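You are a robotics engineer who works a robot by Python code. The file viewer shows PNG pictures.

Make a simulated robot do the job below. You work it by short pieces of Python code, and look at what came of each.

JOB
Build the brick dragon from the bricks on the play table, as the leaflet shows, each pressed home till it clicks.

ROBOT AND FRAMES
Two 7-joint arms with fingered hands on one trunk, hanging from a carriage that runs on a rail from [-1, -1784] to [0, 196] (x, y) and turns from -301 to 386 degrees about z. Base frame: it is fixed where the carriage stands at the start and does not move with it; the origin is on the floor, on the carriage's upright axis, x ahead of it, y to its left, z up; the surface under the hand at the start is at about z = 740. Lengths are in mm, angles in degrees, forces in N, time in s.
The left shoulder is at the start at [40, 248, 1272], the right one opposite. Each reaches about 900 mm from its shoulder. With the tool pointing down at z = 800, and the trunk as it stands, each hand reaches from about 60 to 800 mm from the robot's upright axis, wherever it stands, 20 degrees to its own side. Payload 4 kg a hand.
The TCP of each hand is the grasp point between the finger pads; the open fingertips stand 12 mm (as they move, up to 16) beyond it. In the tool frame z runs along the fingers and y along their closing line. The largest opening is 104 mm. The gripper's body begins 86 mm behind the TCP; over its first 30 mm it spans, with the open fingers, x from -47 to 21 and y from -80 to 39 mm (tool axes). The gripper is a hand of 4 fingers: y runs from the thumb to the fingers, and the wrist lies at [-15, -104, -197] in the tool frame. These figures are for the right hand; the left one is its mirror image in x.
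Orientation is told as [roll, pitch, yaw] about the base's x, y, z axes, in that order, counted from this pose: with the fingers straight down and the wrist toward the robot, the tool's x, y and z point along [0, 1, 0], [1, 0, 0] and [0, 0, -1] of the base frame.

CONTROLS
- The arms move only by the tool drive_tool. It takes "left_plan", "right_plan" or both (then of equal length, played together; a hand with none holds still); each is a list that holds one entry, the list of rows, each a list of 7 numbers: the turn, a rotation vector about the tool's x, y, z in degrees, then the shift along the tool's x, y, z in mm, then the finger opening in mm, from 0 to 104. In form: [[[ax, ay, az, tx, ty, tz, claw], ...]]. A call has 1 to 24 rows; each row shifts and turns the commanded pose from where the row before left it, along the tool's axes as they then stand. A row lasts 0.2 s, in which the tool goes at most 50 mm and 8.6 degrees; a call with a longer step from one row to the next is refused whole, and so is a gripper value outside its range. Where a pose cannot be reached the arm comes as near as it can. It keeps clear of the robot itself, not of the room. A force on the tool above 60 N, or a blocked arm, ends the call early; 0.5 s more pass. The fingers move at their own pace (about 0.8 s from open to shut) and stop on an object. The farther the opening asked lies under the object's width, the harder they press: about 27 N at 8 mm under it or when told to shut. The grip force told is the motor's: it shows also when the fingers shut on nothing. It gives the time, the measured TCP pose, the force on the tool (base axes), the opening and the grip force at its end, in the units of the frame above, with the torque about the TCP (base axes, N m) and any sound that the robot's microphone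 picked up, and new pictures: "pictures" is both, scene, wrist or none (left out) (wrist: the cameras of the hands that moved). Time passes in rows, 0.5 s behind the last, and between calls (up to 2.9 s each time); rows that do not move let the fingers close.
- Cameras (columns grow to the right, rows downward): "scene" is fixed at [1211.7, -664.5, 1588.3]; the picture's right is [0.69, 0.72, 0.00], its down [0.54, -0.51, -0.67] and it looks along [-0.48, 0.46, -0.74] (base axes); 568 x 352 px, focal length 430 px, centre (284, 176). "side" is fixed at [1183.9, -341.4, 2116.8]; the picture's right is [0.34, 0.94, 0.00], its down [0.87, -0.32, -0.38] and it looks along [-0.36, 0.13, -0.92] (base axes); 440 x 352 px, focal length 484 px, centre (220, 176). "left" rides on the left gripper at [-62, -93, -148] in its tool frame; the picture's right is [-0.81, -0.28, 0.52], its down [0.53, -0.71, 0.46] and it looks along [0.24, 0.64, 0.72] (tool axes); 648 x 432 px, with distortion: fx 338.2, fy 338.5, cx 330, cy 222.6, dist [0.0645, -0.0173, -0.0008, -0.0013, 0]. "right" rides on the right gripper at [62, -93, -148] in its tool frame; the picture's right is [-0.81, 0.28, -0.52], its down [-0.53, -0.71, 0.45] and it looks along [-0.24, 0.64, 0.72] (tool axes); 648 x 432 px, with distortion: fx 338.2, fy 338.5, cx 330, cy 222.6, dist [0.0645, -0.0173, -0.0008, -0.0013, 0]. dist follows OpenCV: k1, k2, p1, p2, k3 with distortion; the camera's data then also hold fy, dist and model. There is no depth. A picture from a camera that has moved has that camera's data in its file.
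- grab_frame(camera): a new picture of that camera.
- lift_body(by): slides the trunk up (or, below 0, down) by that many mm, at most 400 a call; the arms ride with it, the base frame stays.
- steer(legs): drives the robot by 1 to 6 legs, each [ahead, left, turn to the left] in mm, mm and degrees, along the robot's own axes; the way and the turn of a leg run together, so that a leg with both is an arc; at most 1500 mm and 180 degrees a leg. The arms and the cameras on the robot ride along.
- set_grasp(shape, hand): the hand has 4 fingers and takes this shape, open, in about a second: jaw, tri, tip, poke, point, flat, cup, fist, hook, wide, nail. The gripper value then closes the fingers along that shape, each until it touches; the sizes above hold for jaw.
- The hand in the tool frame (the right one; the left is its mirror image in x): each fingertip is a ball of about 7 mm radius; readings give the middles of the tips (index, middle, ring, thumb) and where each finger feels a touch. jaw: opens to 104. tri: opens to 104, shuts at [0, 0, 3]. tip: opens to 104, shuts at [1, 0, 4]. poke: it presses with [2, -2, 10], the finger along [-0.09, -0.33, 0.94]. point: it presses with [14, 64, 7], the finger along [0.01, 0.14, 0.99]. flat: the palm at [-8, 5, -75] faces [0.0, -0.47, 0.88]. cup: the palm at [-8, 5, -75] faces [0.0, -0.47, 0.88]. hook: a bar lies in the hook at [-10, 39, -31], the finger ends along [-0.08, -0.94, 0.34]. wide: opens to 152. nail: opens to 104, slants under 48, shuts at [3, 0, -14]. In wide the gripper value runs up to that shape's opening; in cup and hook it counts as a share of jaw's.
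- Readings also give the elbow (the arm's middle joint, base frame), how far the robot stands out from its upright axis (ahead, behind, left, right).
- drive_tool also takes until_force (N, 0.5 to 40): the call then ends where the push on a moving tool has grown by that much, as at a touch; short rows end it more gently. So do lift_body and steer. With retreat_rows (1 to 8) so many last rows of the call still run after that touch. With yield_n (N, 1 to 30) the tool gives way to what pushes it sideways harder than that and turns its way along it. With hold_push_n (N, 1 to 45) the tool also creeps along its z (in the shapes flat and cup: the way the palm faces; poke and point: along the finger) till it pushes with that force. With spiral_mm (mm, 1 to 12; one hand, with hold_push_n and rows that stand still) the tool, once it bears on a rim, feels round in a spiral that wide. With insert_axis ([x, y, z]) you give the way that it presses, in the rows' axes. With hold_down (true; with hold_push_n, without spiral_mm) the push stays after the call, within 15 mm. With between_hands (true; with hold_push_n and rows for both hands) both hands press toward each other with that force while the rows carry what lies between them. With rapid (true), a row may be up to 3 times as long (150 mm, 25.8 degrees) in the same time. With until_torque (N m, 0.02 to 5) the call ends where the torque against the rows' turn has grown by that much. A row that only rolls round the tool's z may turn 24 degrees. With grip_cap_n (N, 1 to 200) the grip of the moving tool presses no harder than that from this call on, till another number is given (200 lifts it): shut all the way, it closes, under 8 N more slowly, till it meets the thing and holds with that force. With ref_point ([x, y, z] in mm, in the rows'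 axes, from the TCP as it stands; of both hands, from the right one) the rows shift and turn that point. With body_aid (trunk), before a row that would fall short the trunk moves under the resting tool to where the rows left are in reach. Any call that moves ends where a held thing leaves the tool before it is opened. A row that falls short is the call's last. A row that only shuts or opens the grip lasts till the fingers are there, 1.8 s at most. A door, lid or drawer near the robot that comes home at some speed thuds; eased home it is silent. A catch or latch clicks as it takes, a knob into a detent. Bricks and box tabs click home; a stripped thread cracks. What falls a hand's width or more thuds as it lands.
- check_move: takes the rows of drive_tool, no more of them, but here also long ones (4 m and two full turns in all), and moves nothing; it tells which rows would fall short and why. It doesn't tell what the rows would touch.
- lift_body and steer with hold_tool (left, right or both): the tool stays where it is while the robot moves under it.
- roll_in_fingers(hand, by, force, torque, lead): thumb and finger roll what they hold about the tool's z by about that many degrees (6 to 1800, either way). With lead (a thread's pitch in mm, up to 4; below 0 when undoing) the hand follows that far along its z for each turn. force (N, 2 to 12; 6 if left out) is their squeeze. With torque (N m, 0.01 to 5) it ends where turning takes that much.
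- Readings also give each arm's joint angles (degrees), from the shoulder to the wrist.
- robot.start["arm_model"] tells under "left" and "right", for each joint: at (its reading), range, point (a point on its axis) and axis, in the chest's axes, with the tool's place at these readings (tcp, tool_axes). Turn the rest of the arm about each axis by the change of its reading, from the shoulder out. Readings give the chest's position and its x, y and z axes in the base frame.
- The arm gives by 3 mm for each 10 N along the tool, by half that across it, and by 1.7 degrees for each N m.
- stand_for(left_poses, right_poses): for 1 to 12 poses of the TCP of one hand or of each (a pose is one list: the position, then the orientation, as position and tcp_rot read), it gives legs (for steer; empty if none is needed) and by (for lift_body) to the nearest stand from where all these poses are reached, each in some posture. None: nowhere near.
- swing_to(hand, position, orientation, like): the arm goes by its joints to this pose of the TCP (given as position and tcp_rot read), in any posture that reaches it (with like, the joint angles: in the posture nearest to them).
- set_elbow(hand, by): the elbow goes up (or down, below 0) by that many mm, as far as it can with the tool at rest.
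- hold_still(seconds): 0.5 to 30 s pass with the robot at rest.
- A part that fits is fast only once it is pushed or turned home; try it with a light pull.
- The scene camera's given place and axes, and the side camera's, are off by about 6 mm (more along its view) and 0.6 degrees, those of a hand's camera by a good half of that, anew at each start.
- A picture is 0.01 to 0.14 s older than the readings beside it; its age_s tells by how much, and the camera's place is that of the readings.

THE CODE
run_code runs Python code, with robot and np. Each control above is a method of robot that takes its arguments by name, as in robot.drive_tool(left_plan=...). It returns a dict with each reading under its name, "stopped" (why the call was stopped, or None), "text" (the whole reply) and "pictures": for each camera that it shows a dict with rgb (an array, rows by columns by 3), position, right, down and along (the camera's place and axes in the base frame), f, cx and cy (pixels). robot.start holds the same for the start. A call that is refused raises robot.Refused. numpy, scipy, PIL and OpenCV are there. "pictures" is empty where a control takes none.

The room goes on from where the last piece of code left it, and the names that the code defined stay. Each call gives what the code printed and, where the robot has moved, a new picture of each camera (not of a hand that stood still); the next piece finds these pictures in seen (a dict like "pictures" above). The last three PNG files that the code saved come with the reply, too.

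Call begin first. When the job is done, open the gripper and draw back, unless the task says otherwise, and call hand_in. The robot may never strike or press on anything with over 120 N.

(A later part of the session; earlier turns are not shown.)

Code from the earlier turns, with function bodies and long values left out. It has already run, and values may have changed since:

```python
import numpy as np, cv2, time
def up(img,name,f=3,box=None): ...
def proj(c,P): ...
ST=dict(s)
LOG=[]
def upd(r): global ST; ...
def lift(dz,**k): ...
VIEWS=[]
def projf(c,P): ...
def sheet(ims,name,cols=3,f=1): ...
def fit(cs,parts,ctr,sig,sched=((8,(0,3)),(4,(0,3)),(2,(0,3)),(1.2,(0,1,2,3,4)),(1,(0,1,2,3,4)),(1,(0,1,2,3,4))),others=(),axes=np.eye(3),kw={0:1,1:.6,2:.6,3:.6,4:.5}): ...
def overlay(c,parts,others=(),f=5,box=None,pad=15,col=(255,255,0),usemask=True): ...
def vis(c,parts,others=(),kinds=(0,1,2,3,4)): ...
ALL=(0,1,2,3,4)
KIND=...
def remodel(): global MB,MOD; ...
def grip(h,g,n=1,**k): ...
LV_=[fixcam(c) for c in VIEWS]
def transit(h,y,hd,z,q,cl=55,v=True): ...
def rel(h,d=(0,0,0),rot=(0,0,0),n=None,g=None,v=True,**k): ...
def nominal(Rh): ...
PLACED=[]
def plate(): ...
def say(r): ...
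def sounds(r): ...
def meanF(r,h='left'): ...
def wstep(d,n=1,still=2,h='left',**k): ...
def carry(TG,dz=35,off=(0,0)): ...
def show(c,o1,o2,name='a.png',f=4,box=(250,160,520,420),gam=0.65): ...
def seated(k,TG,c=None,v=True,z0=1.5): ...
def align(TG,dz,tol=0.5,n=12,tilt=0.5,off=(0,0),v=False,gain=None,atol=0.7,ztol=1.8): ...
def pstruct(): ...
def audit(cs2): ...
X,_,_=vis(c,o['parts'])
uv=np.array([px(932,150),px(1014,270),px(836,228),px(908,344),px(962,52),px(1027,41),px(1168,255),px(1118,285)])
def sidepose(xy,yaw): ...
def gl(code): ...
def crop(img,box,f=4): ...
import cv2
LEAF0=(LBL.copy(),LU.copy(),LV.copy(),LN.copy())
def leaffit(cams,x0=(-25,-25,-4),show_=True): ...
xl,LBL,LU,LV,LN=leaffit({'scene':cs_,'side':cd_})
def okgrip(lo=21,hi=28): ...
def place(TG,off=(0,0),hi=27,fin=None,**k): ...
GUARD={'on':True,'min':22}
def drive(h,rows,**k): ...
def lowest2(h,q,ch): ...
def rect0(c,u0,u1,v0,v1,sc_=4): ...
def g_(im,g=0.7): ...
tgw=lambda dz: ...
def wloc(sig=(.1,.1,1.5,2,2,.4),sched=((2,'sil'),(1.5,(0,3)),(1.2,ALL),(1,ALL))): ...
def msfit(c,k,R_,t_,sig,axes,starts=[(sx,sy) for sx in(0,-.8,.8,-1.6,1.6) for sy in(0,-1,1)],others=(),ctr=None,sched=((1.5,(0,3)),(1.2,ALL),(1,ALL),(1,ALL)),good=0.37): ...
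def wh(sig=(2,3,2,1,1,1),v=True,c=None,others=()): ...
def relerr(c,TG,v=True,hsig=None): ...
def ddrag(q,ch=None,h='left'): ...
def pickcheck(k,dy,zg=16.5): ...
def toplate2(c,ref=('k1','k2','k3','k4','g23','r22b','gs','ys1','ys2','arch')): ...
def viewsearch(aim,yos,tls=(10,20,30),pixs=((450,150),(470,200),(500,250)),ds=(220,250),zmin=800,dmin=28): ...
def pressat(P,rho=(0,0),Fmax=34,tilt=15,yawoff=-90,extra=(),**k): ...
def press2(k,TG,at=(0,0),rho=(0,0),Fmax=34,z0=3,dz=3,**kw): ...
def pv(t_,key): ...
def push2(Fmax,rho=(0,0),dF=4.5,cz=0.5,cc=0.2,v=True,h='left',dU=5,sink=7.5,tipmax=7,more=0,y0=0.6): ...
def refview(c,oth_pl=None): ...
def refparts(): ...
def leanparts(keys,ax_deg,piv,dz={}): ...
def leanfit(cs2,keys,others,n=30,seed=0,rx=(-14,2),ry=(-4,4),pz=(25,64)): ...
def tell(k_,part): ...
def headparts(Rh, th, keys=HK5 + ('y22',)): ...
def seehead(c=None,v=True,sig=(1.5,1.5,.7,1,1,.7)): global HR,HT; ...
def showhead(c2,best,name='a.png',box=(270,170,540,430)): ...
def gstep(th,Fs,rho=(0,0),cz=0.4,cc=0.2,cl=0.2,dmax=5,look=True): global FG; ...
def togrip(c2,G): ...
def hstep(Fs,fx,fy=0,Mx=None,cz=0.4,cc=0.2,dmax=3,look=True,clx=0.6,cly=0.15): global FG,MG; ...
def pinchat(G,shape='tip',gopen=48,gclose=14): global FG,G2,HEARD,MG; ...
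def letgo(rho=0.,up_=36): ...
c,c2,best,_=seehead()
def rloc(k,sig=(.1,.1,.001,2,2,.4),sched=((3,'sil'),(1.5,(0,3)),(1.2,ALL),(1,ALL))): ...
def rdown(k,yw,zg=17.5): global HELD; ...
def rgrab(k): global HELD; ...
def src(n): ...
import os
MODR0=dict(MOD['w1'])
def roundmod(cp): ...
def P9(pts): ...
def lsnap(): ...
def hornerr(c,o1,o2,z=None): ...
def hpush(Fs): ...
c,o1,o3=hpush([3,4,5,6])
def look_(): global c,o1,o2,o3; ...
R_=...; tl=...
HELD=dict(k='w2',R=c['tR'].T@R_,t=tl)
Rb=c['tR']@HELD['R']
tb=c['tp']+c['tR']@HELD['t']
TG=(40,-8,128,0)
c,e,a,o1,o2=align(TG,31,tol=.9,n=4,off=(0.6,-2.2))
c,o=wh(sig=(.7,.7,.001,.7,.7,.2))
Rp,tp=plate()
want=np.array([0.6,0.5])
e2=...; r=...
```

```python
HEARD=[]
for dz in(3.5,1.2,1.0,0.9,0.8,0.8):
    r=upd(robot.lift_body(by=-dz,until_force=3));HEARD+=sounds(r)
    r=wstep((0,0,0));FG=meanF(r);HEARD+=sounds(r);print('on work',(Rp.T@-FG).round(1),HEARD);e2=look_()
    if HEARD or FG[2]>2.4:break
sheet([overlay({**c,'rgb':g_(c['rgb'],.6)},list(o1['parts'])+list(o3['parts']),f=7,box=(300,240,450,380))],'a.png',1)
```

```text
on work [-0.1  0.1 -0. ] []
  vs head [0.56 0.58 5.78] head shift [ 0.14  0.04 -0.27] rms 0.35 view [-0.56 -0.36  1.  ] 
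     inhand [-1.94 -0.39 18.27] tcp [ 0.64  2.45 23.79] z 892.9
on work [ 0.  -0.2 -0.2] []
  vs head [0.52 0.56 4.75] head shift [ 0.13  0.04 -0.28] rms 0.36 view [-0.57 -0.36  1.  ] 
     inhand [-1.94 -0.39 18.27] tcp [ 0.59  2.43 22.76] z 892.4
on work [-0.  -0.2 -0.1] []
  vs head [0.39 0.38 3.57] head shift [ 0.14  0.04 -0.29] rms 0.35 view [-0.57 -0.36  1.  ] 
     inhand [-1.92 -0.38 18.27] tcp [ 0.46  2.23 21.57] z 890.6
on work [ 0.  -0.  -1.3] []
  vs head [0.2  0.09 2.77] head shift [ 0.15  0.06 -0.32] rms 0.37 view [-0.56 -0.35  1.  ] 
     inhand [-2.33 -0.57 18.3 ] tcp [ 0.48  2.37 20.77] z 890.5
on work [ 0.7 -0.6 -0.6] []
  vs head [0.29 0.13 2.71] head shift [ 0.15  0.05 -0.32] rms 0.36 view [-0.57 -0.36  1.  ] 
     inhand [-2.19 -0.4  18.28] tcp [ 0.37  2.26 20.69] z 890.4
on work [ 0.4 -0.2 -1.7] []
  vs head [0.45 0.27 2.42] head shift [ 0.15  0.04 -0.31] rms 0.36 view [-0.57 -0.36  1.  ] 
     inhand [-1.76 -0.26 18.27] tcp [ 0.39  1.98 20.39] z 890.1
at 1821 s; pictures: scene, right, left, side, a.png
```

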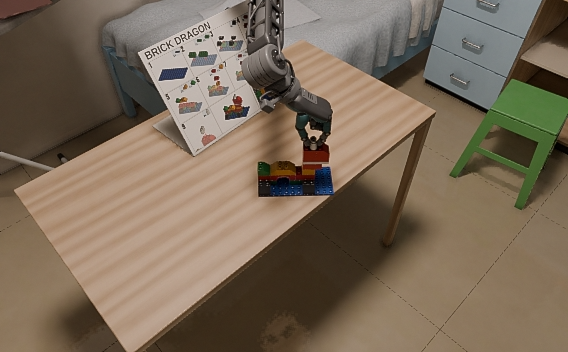

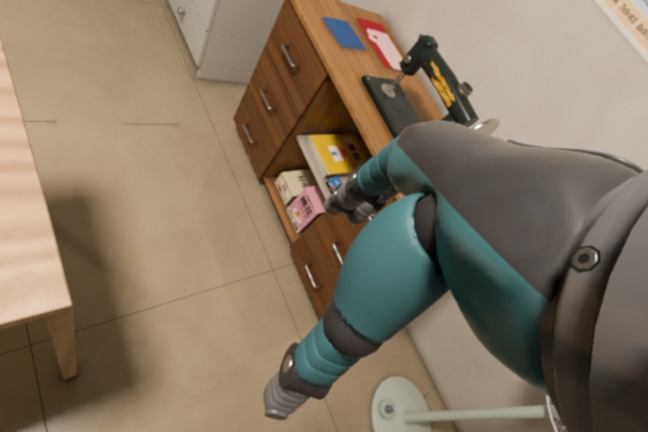

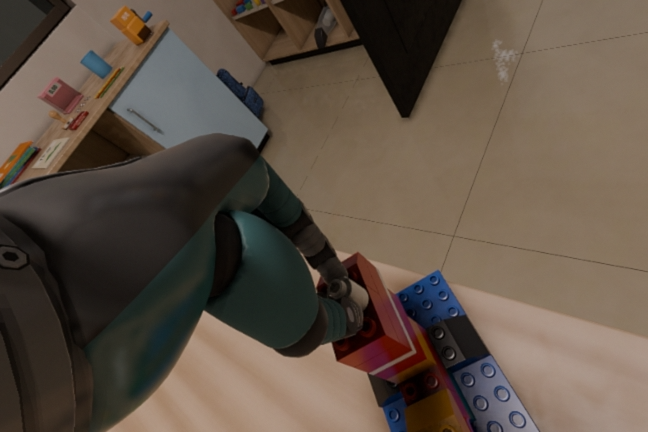

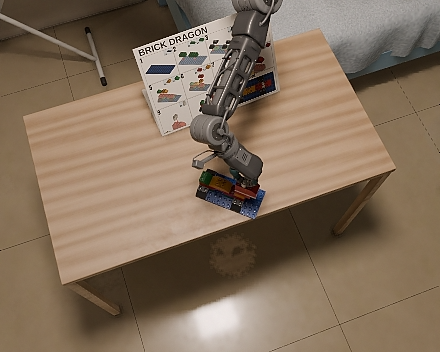

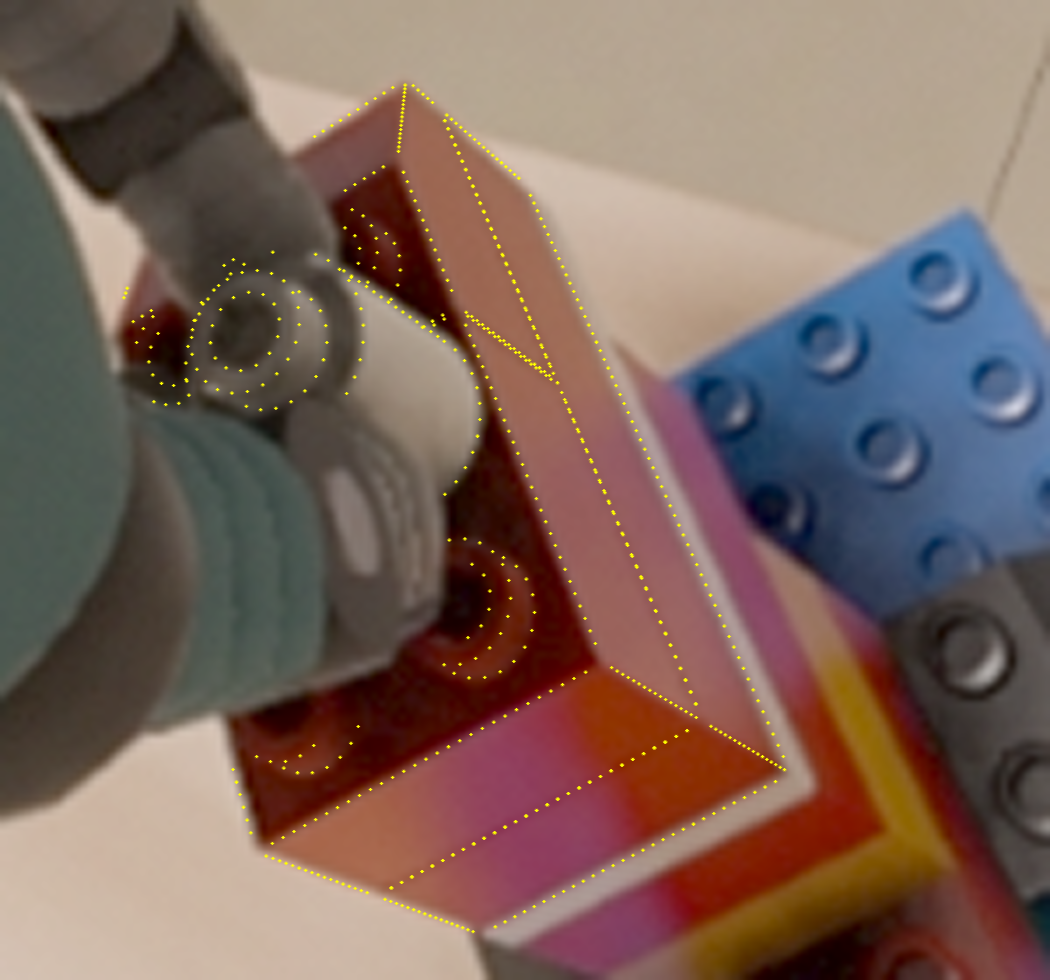

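```python
for F_ in (3,4,5,5.5,6,6.5,6.5,6.5):
    hstep(F_,0,0,look=False,dmax=2.0,cly=0.3,clx=0.45);e2=look_()
    if HEARD or FG[2]>5.6:break
print(HEARD)
sheet([overlay({**c,'rgb':g_(c['rgb'],.6)},list(o1['parts'])+list(o3['parts']),f=7,box=(300,240,450,380))],'a.png',1)
```

```text
turn  0.0 on work [0.3 0.4 1.9] M [ 0.    0.03 -0.02] w 11.4 gf 11.1 [] 
  vs head [0.49 0.47 2.33] head shift [ 0.13  0.05 -0.28] rms 0.34 view [-0.57 -0.36  1.  ] 
     inhand [-1.92 -0.2  18.24] tcp [ 0.37  2.35 20.3 ] z 889.9
  turn  0.0 on work [ 1.3 -0.   3.5] M [-0.01  0.01 -0.03] w 11.4 gf 10.7 [] 
  vs head [0.75 0.53 1.54] head shift [ 0.14  0.04 -0.3 ] rms 0.35 view [-0.57 -0.36  1.  ] 
     inhand [-1.71 -0.13 18.23] tcp [ 0.56  2.18 19.47] z 888.9
  turn  0.0 on work [0.2 0.9 3.4] M [-0.02 -0.01  0.01] w 11.4 gf 11.1 [] 
  vs head [0.62 0.54 1.29] head shift [ 0.15  0.05 -0.32] rms 0.34 view [-0.57 -0.36  1.  ] 
     inhand [-1.8  -0.07 18.23] tcp [ 0.37  2.3  19.2 ] z 888.6
  turn  0.0 on work [0.3 0.5 2.9] M [-0.03  0.03  0.03] w 11.4 gf 10.7 [] 
  vs head [ 0.47  0.45 -0.47] head shift [ 0.14  0.05 -0.28] rms 0.37 view [-0.57 -0.36  1.  ] 
     inhand [-1.79 -0.09 18.23] tcp [ 0.23  2.18 17.49] z 887.1
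  turn  0.0 on work [-0.7  1.3  3.8] M [-0.02 -0.01  0.01] w 11.1 gf 11.4 [] 
  vs head [ 0.44  0.46 -0.55] head shift [ 0.13  0.07 -0.3 ] rms 0.36 view [-0.57 -0.36  1.  ] 
     inhand [-2.02  0.34 18.22] tcp [-0.26  2.45 17.36] z 886.3
  turn  0.0 on work [-0.1 -0.1  5.6] M [0.01 0.02 0.03] w 11.1 gf 10.9 ['heard: click'] 
  vs head [ 0.82  0.27 -0.98] head shift [ 0.13  0.05 -0.29] rms 0.36 view [-0.57 -0.36  1.  ] 
     inhand [-1.8   0.38 18.22] tcp [ 0.09  2.03 16.93] z 886.9
['heard: click']
at 1825 s; pictures: scene, left, side, a.png
```

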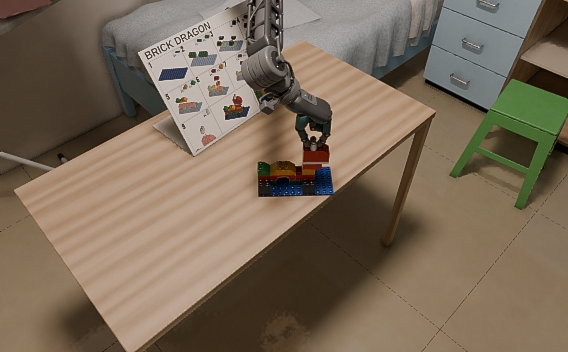

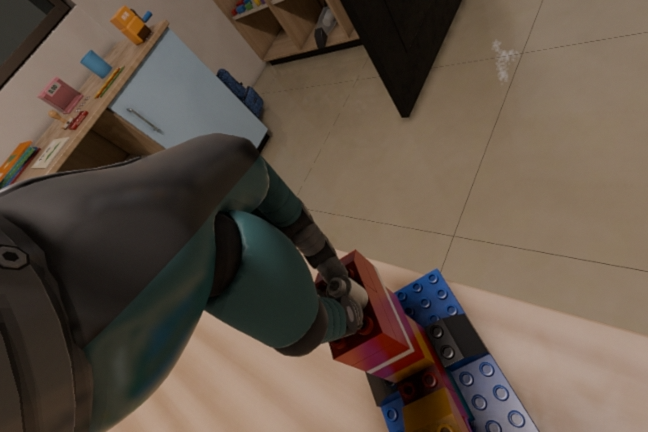

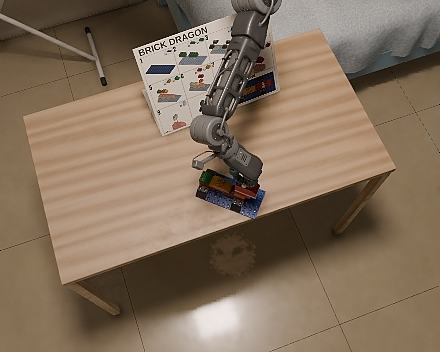

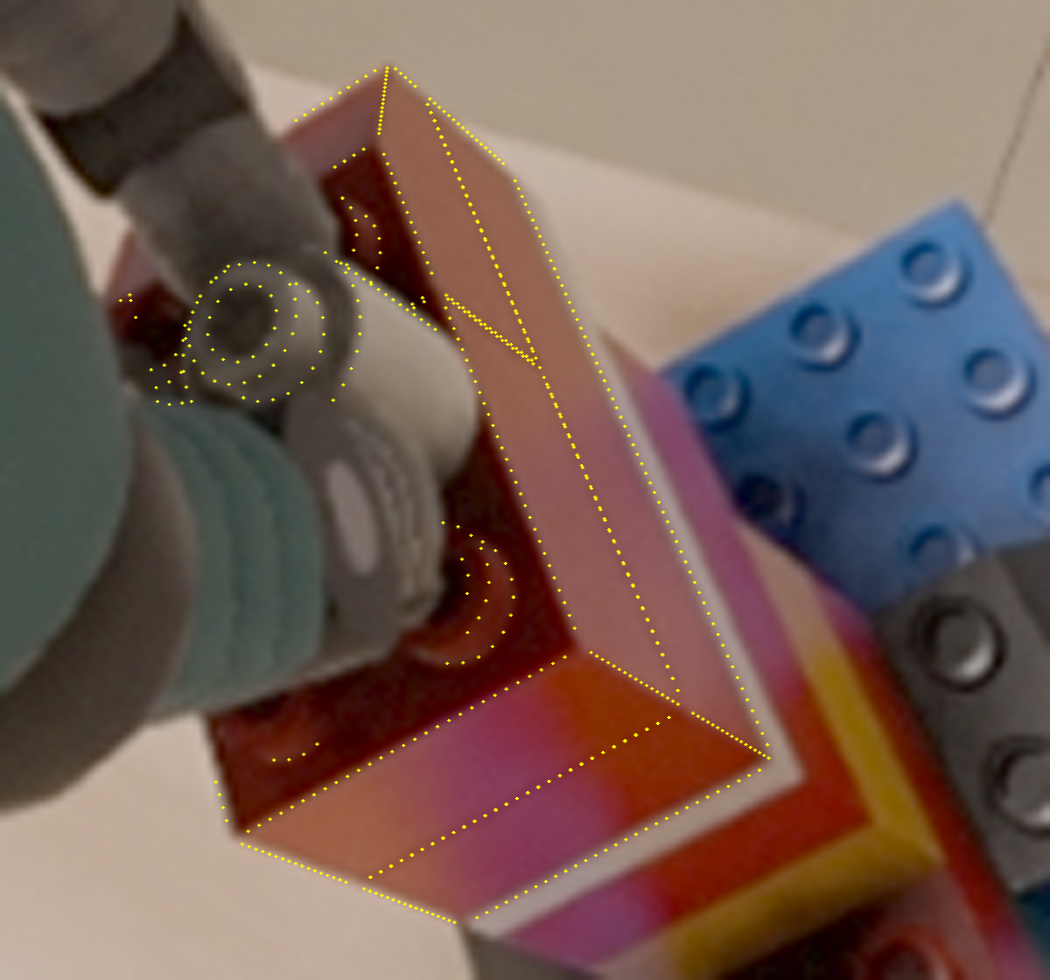

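```python
hstep(6,0,0,look=False,dmax=2.0,cly=0.3,clx=0.45)
for i in range(6):
    hstep(max(FG[2]-2.5,0.5),0,0,look=False,dmax=2.5,cly=0.3,clx=0.45)
    if FG[2]<2.0:break
for g_w in(18,32):r=grip('left',g_w,1);HEARD.extend(sounds(r));say(r)
HELD={};r=lift(45,until_force=3);HEARD.extend(sounds(r));print(HEARD)
MOD['w2']=MODR0
c,e,a,o1,o2=seated('w2',TG)
PLACED.append(('w2',np.eye(3),np.array(TG[:3],float)))
show(c,o1,o2)
```

```text
turn  0.0 on work [-0.3  0.7  4.9] M [ 0.01  0.04 -0.01] w 11.1 gf 10.7 [] 
  turn  0.0 on work [ 1.  -0.5  4.8] M [ 0.02  0.01 -0.04] w 11.1 gf 11.0 [] 
  turn  0.0 on work [ 0.9 -0.9  2.1] M [0. 0. 0.] w 11.0 gf 11.3 [] 
  turn  0.0 on work [-0.9 -0.6  2.5] M [0.01 0.04 0.01] w 10.8 gf 10.7 [] 
  turn  0.0 on work [0.1 0.3 0.6] M [ 0.02  0.03 -0.03] w 10.7 gf 11.5 [] 
  [1829.6] z=887.2 F=[-0.2, 0.0, -0.2] M=[0.01, 0.02, 0.0] w=16.0 gf=0.1 touch=None []
  [1830.6] z=887.2 F=[-0.1, 0.5, -0.6] M=[0.01, 0.02, -0.03] w=29.5 gf=0.0 touch=None []
['heard: click']
  seated w2 [ 0.   -0.    0.39] ang [ 0.27 -0.07 -0.  ] n 96 rms 0.38 0.41 plate [ 705.76 -140.4   741.61] 47.6
at 1834 s; pictures: scene, right, left, side, a.png
```

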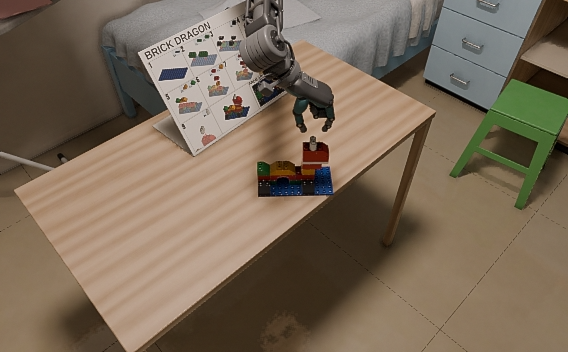

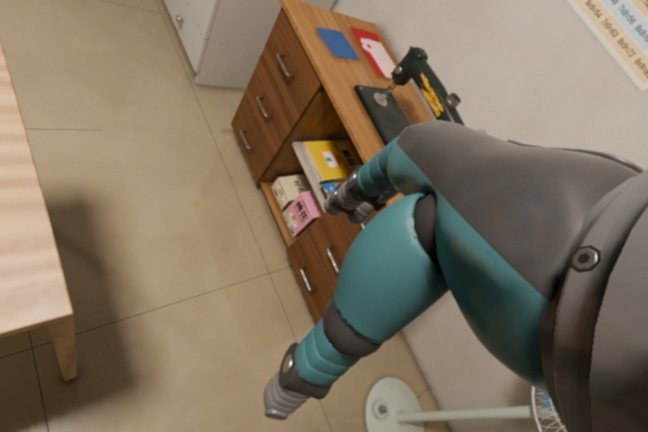

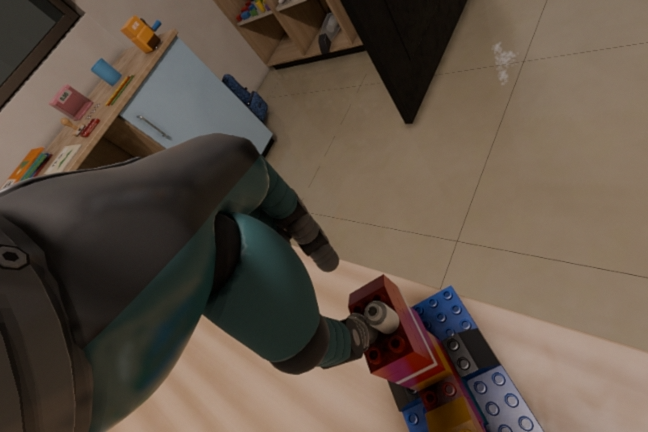

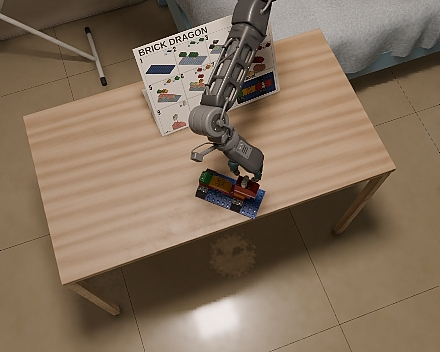

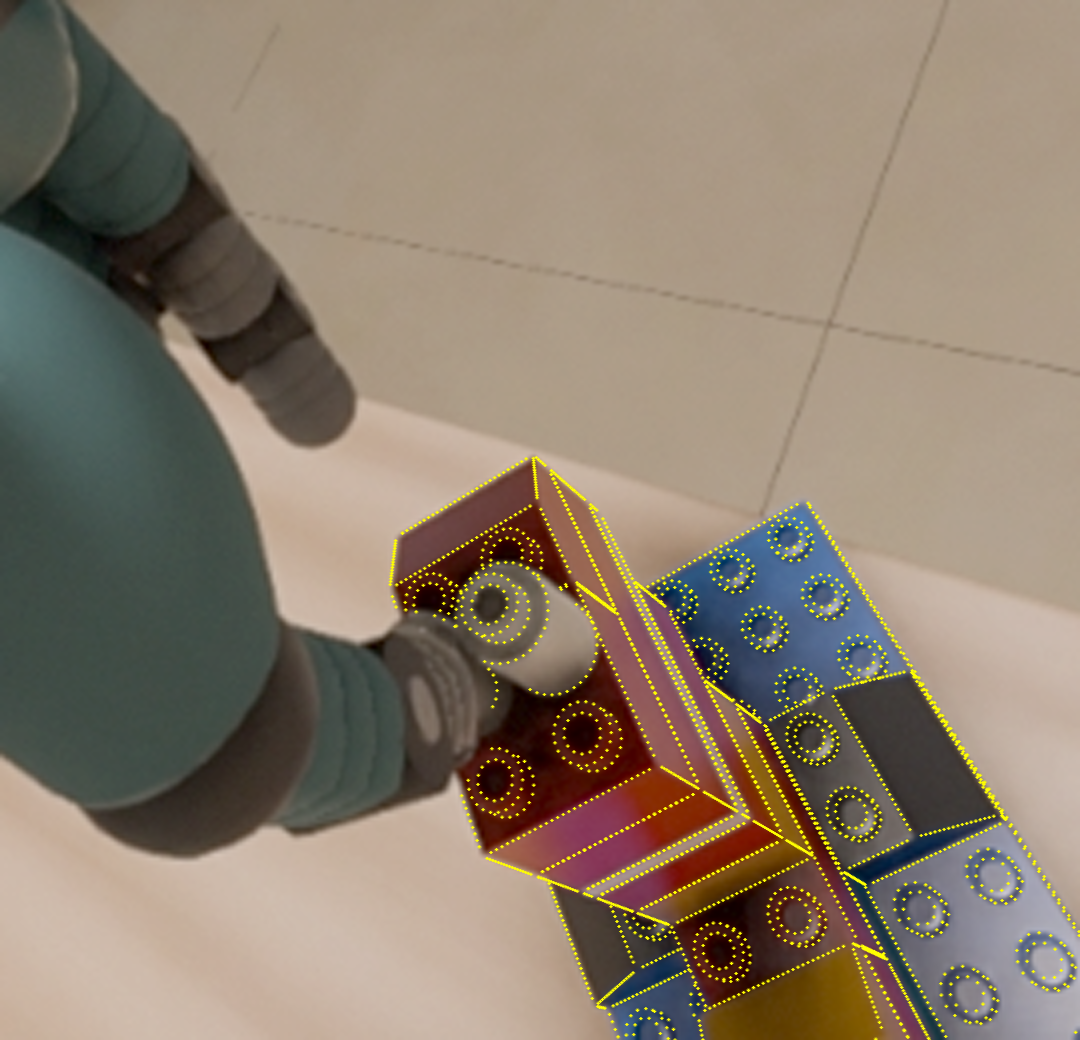

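```python
import re
ev=[]
for t_ in LOG:
    if 'heard' in t_:
        m_=re.search(r'clock: ([\d.]+)',t_);ev.append((m_.group(1) if m_ else '?',re.findall(r'heard[^\n]*',t_)))
print(ev)
VS2=viewsearch((10,0,70),(-75,-60,-30,60,90,120),ds=(240,280))
```

```text
[('346.5', ['heard: click']), ('406.9', ['heard: click']), ('472.4', ['heard: click']), ('583.0', ['heard: click']), ('653.1', ['heard: click']), ('710.2', ['heard: click']), ('814.7', ['heard: click']), ('949.0', ['heard: click']), ('997.5', ['heard: click']), ('1049.2', ['heard: click']), ('1113.7', ['heard: click']), ('1175.9', ['heard: click']), ('1225.5', ['heard: click']), ('1282.8', ['heard: click']), ('1373.3', ['heard: click']), ('1436.5', ['heard: click']), ('1439.6', ['heard: pop']), ('1469.0', ['heard: click']), ('1542.4', ['heard: click']), ('1609.9', ['heard: pop, pop']), ('1634.2', ['heard: click']), ('1635.7', ['heard: click']), ('1669.1', ['heard: click']), ('1753.8', ['heard: click']), ('1824.8', ['heard: click'])]
-75 (30, (450, 150), 240, np.float64(19.151874810198294)) tcp [692.35 -14.94 805.1 ] cam [-13.36 225.51 148.74] cost 1.9 [  8.  36. -33.  73. -46. -37. 102.] 185 -52 1362 [120.  60.] 38
-60 (30, (450, 150), 240, np.float64(19.151874810198294)) tcp [662.47 -24.18 805.1 ] cam [-70.93 211.78 148.74] cost 1.4 [ 10.  30. -37.  72. -44. -57. 105.] 185 -54 1373 [77. 60.] 51
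-30 (30, (450, 150), 240, np.float64(19.151874810198294)) tcp [614.76 -63.78 805.1 ] cam [-165.98  142.94  148.74] cost 22.7 [ -41.   73.  -81.   86.  -13.  -81. -148.] -455 -75 1315 [26. 60.] 59
60 (30, (500, 250), 240, np.float64(36.24377578916398)) tcp [ 642.8  -197.25  868.26] cam [-108.51 -153.04  211.89] cost 7.9 [-41.  68.  -5.  58.  49. -90. 146.] -675 -57 1361 [214. 123.] 30
90 (20, (450, 150), 240, np.float64(29.01696450821192)) tcp [ 701.33 -252.2   817.73] cam [ -25.8  -206.8   186.42] cost 34.8 [-29.  76. -43.  35. 117. -91. 148.] -534 -76 1290 [225.  82.] 20
120 (30, (450, 150), 240, np.float64(19.151874810198294)) tcp [ 762.53 -241.85  805.1 ] cam [  90.93 -211.78  148.74] cost 22651.7 [   6.   63.   15.   10.   52. -119.  168.] -308 -81 1271 [159.  91.] 28
at 1834 s; pictures: none, as the robot has not moved
```

```python
r=lift(25)
yo,y,hd,z,q,cc,dd=VS2[1]
transit('left',y,hd,z,q)
c=lsnap();c2=toplate2(c);AUD3=[c2];audit(AUD3)
X,T,K=vis({**c2,'mask':None},pstruct());uv=projf(c2,X);bx=(int(max(0,uv[:,0].min()-12)),int(max(0,uv[:,1].min()-12)),int(min(648,uv[:,0].max()+12)),int(min(432,uv[:,1].max()+12)));print(bx)
up(crop(g_(c['rgb'],.7),bx,4),'a.png',1);up(overlay(c2,pstruct(),f=4,box=bx),'b.png',1)
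```

```text
rail [0.8, 185.1, -53.2] None
[1843.4] left p=[662.2, -24.5, 804.8] rot=[-0.2, -30.2, -12.3] F=[0.8, -1.6, -0.1] M=[0.01, 0.0, -0.02] w=29.6 gf=0.1 stop=None
  q [ 10.6  29.5 -37.   71.2 -44.6 -56.8 105.2] want [ 10.  30. -37.  71. -44. -57. 105.] chest [0.2, 186.1, 1373.1] -53.2 [77. 59.]
  view rms 0.45 plate [ 703.66 -139.86  741.04] 47.8
  g24   shift [-0.02  0.03 -0.08] lean [ 0.35  0.11 -0.  ] n 27 rms 0.26
  g23   shift [-0.05  0.03 -0.23] lean [-0.23 -0.32  0.  ] n 33 rms 0.36
Traceback (most recent call last):
  File "code207", line 4, in <module>
    c=lsnap();c2=toplate2(c);AUD3=[c2];audit(AUD3)
                                       ~~~~~^^^^^^
  File "code71", line 11, in audit
    o=fit(cs2,[(MOD[k],R,t)],t,(3,3,.001 if KIND[k][0]=='round' else 1,1,1,2),sched=((1.5,(0,3)),(1.2,ALL),(1,ALL),(1,ALL)),others=st);print(f"  {k:5s} shift",o['x'][3:],'lean',o['x'][:3],'n',o['n'],'rms',round(o['rms'],2))
  File "code20", line 87, in fit
    W=np.concatenate([o[4] for o in obs]);s0=max(0.35,rg_*0.3)
ValueError: need at least one array to concatenate
at 1843 s; pictures: scene, right, left, side
```

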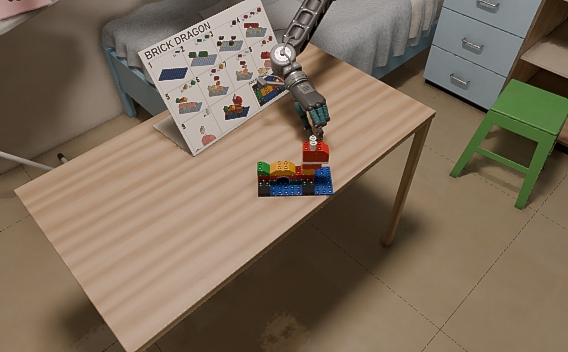

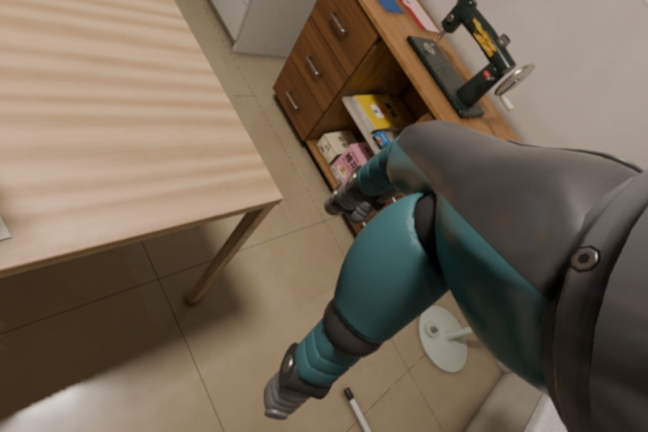

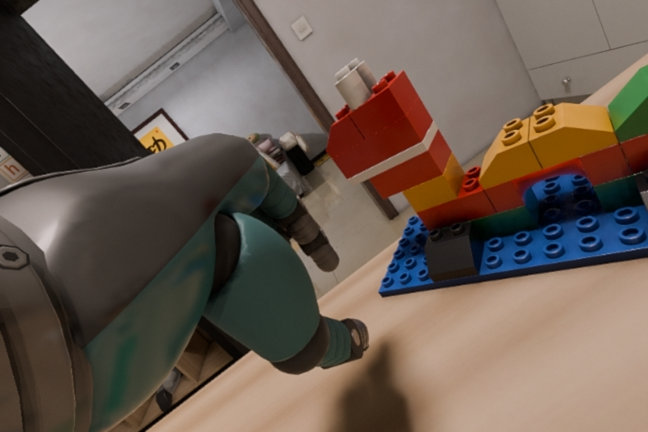

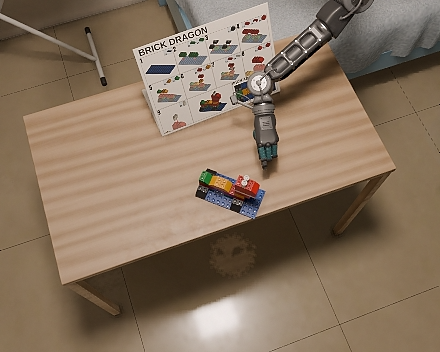

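```python
def audit(cs2):
    for k,R_,t_ in PLACED:
        st=[p_ for p_,q_ in zip(pstruct()[1:],PLACED) if q_[0]!=k]+pstruct()[:1]
        try:
            o=fit(cs2,[(MOD[k],R_,t_)],t_,(3,3,.001 if KIND[k][0]=='round' else 1,.3,.3,2),sched=((1.5,(0,3)),(1.2,ALL),(1,ALL),(1,ALL)),others=st);print(f"  {k:5s} shift",o['x'][3:],'lean',o['x'][:3],'n',o['n'],'rms',round(o['rms'],2))
        except ValueError:print(f'  {k:5s} hidden')
audit(AUD3)
bx=(315,45,648,305)
up(crop(g_(c['rgb'],.7),bx,4),'a.png',1);up(overlay(c2,pstruct(),f=4,box=bx),'b.png',1)
```

```text
g24   shift [0.09 0.04 0.02] lean [ 0.86 -0.31 -0.13] n 91 rms 0.39
  g23   shift [-0.01 -0.   -0.16] lean [-0.46 -0.47  0.03] n 36 rms 0.33
  k4    hidden
  k2    shift [ 0.01 -0.06 -0.03] lean [1.22 0.32 0.26] n 260 rms 0.31
  k3    hidden
  k1    shift [-0.06  0.   -0.14] lean [-0.12 -1.06  0.34] n 20 rms 0.42
  r23b  shift [-0.03 -0.11  0.37] lean [-0.72 -0.27 -0.75] n 196 rms 0.36
  arch  shift [0.56 0.15 0.95] lean [-1.45 -0.45  0.99] n 154 rms 0.32
  r22b  shift [-0.1   0.   -0.27] lean [-0.09 -0.74  0.29] n 28 rms 0.31
  ys2   shift [ 0.05 -0.08  0.02] lean [-0.41  0.37 -0.06] n 257 rms 0.29
  ys1   shift [ 0.04 -0.32 -0.1 ] lean [-0.32 -0.64  0.17] n 277 rms 0.4
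  gs    shift [ 0.42  0.01 -0.47] lean [0.43 0.23 0.  ] n 78 rms 0.24
  y22   shift [0.09 0.06 0.06] lean [0.71 0.36 0.13] n 135 rms 0.22
  r23a  shift [0.17 0.01 0.5 ] lean [-0.81  0.38  0.02] n 170 rms 0.18
  w     shift [0.18 0.1  0.41] lean [-0.27  0.3  -0.36] n 156 rms 0.18
  r24   shift [0.38 0.1  0.41] lean [-0.09  0.3  -0.29] n 157 rms 0.16
  r22a  shift [0.54 0.17 0.14] lean [-0.61  0.09 -0.31] n 226 rms 0.46
  rs    shift [0.1  0.08 0.33] lean [-0.87 -1.06  0.11] n 126 rms 0.47
  w1    shift [0.04 0.03 0.54] lean [-0.36 -0.22  0.  ] n 90 rms 0.2
  w2    shift [ 0.    0.   -0.43] lean [ 0.47 -0.1  -0.  ] n 30 rms 0.21
at 1843 s; pictures: a.png, b.png
```

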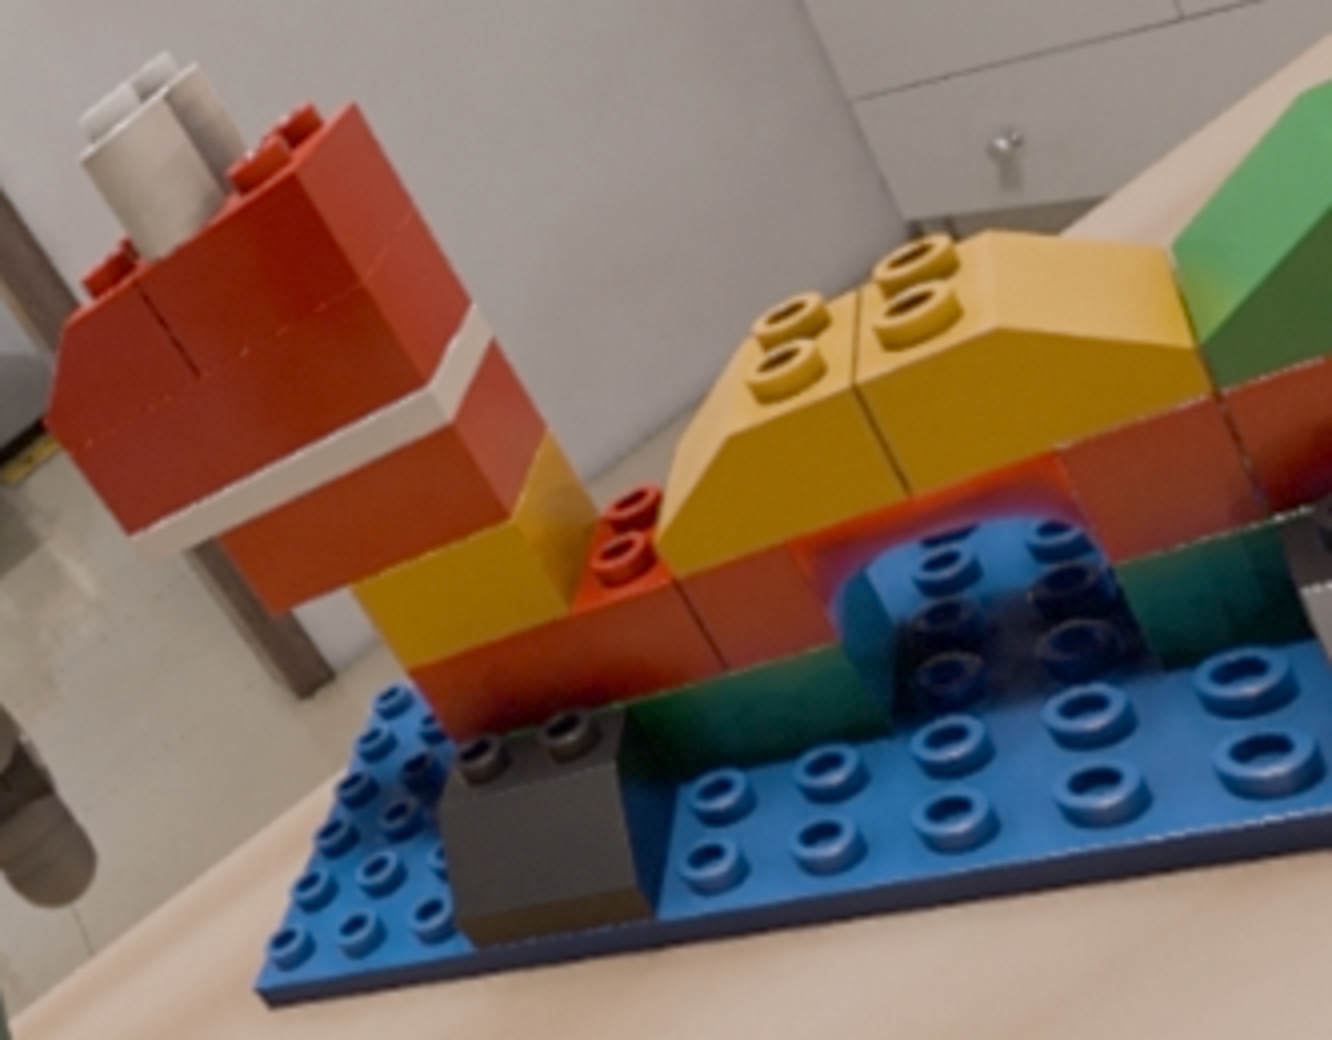

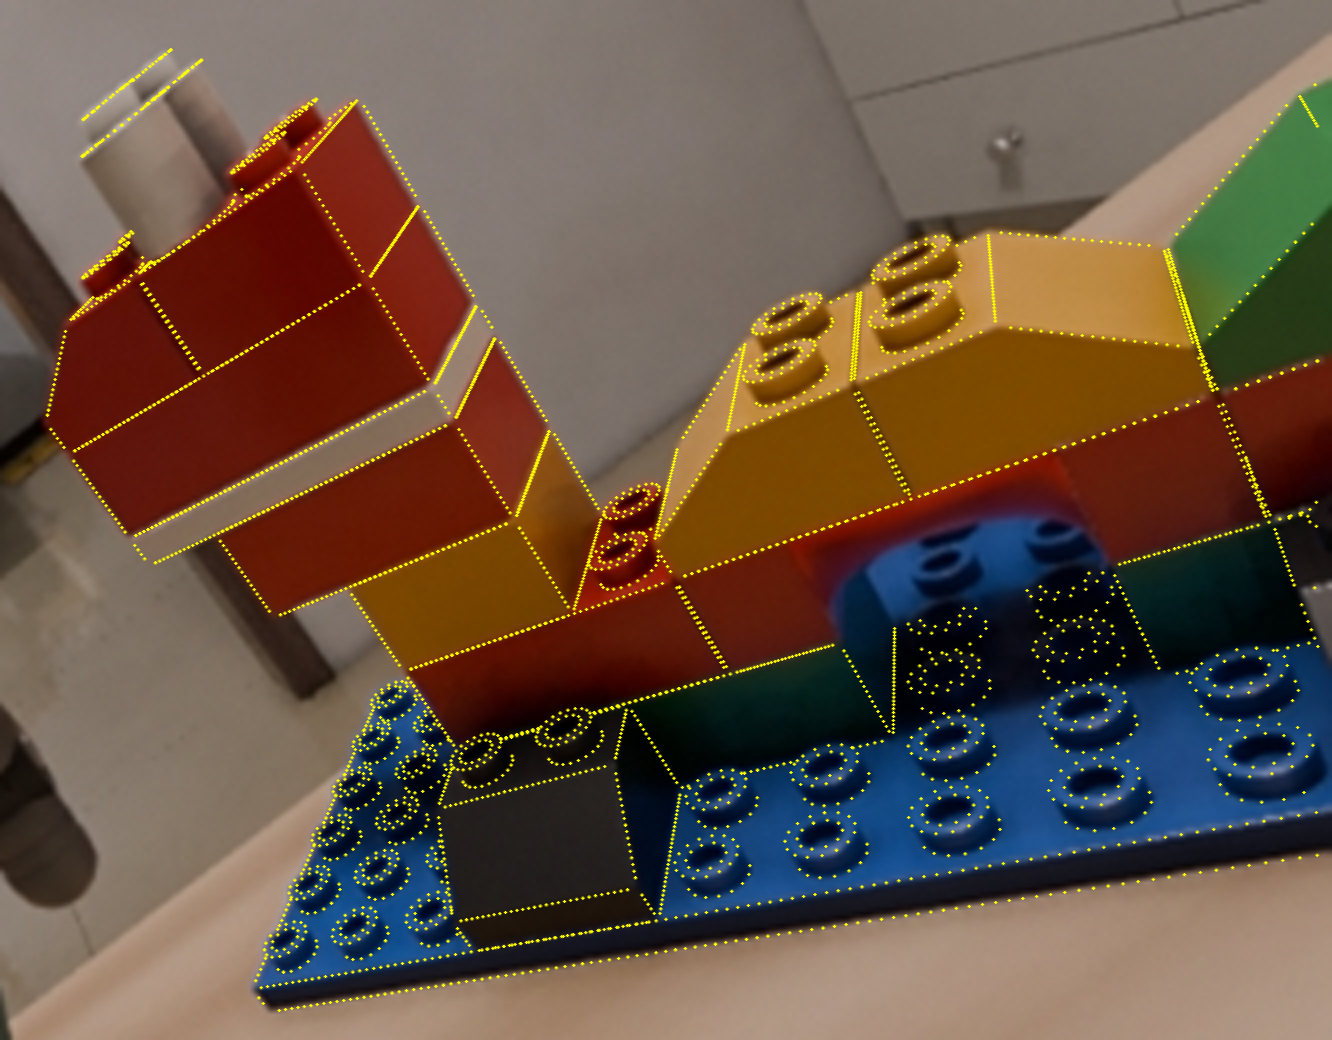

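```python
for nm in ['VIEWS','VW','SURV','LV_','INS','SRC','PIX']:
    v_=globals()[nm];print(nm,type(v_).__name__,len(v_),list(v_.keys())[:12] if isinstance(v_,dict) else type(v_[0]).__name__ if len(v_) else '')
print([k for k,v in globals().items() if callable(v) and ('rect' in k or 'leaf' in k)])
print(os.listdir('.')[:40])
print(LEAF0,LBL,LU,LV,LN)
```

```text
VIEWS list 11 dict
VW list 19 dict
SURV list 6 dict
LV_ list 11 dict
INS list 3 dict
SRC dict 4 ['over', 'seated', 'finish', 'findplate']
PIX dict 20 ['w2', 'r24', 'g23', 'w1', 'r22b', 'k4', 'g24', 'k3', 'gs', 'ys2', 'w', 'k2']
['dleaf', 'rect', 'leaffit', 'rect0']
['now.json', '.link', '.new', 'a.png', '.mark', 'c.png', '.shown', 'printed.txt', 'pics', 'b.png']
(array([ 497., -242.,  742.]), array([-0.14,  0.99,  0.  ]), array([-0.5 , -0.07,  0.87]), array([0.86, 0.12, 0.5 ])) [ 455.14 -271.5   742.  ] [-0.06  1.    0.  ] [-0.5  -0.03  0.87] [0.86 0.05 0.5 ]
at 1843 s; pictures: none, as the robot has not moved
```

```python
L0_,U0_,V0_,N0_=LEAF0
def rect1(cm,u0,u1,v0,v1,f=4):
    uu,vv=np.meshgrid(np.arange(u0,u1,1/f),np.arange(v1,v0,-1/f));P=L0_+uu.reshape(-1,1)*U0_+vv.reshape(-1,1)*V0_
    uv=proj(cm,P).astype(np.float32).reshape(*uu.shape,2);return cv2.remap(cm['rgb'],uv[...,0],uv[...,1],cv2.INTER_CUBIC)
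def bestview(u0,u1,v0,v1):
    C_=np.array([L0_+u_*U0_+v_*V0_ for u_,v_ in((u0,v0),(u1,v0),(u1,v1),(u0,v1))]);out=[]
    for i,cm in enumerate(VIEWS+LV_):
        if ((C_-cm['position'])@np.array(cm['along'])).min()<20:continue
        uv=proj(cm,C_)
        if uv.min()<-15 or uv[:,0].max()>660 or uv[:,1].max()>445:continue
        out.append((cv2.contourArea(uv.astype(np.float32)),i))
    return sorted(out)[::-1]
for nm,bx in (('a.png',(0,135,0,95)),('b.png',(265,410,0,95)),('c.png',(130,275,0,95))):
    bv=bestview(*bx);print(nm,bv[:4])
    ims=[g_(rect1((VIEWS+LV_)[i],*bx,f=5),.8) for _,i in bv[:2]]
    if ims:sheet(ims,nm,2)
```

```text
a.png [(37771.88564949157, 21), (36620.648339223466, 10)]
b.png [(46401.467641595635, 4), (24476.982932904502, 14), (23854.39506724145, 3), (22539.19565976601, 17)]
c.png [(43641.46082322829, 18), (42309.982876683236, 7), (21096.15754421588, 20), (20598.15776719051, 9)]
at 1843 s; pictures: a.png, b.png, c.png
```

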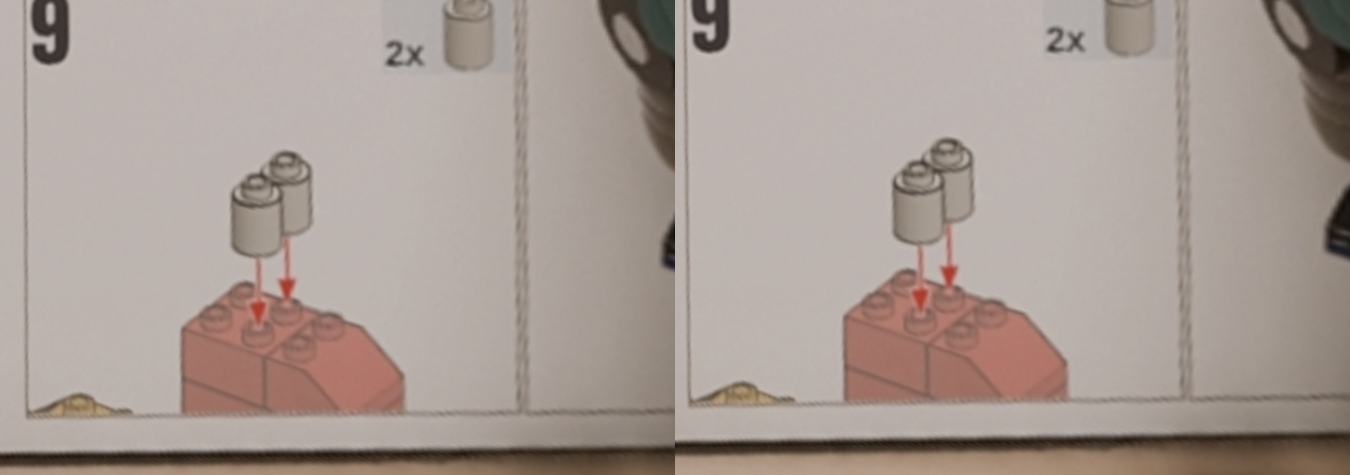

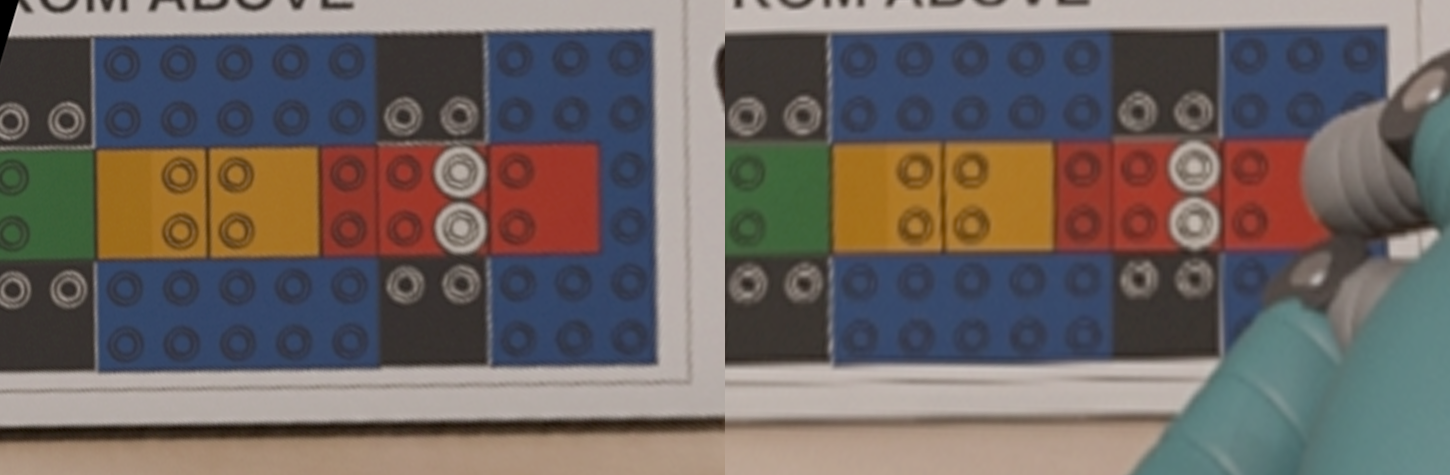

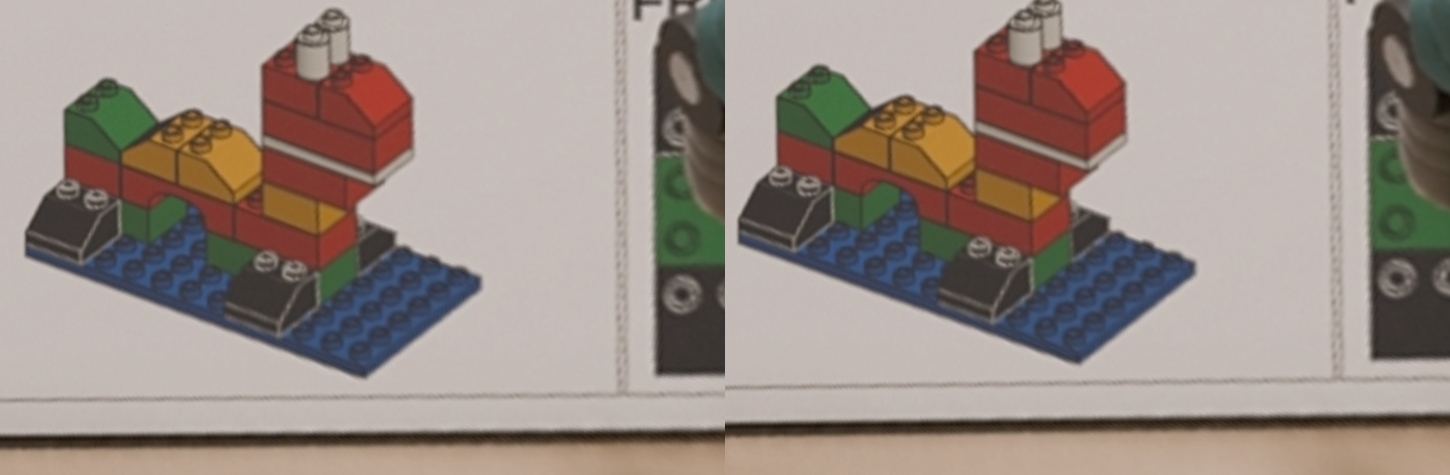

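```python
r=lift(170);say(r)
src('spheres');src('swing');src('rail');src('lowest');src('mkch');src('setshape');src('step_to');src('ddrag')
print(GUARD,ST['right_position'],ST['right_elbow'] if 'right_elbow' in ST else None,[k for k in ST if 'out' in k or 'chest' in k])
```

```text
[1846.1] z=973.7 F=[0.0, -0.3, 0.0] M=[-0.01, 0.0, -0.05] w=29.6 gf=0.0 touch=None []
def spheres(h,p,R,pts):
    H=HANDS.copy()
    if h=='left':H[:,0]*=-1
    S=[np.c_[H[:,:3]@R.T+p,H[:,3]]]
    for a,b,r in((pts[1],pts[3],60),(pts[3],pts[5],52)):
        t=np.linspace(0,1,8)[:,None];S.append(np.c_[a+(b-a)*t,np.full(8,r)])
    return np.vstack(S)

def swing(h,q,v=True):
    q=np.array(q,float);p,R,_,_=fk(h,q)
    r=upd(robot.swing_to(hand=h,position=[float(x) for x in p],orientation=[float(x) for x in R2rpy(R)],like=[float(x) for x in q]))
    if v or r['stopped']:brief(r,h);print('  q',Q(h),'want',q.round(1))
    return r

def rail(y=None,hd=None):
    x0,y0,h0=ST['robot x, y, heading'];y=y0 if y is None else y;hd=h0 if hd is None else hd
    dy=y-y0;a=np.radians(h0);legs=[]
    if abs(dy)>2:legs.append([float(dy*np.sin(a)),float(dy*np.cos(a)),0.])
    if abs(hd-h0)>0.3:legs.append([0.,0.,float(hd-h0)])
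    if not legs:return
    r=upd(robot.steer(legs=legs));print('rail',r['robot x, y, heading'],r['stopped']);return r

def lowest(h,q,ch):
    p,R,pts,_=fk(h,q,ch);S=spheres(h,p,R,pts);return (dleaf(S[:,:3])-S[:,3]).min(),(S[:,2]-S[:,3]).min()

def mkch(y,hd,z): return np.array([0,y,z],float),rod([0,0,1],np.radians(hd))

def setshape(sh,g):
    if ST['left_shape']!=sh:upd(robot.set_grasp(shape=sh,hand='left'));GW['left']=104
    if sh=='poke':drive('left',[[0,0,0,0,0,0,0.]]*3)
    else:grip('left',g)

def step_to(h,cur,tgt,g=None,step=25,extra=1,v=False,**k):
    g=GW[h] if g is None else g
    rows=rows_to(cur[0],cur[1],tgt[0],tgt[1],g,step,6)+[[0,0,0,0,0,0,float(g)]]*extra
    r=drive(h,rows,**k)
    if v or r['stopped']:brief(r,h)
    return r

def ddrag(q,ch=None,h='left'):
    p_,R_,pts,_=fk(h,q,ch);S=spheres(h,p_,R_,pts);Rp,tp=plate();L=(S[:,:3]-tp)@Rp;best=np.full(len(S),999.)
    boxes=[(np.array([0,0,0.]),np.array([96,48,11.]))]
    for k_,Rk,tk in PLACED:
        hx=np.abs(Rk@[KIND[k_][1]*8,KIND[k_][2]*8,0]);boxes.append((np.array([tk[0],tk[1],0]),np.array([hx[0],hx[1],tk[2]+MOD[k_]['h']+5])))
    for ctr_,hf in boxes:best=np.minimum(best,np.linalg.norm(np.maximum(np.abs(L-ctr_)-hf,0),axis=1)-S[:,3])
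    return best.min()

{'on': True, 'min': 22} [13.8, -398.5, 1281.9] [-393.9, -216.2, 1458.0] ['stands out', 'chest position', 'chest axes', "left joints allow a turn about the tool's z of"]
at 1846 s; pictures: scene, right, left, side
```

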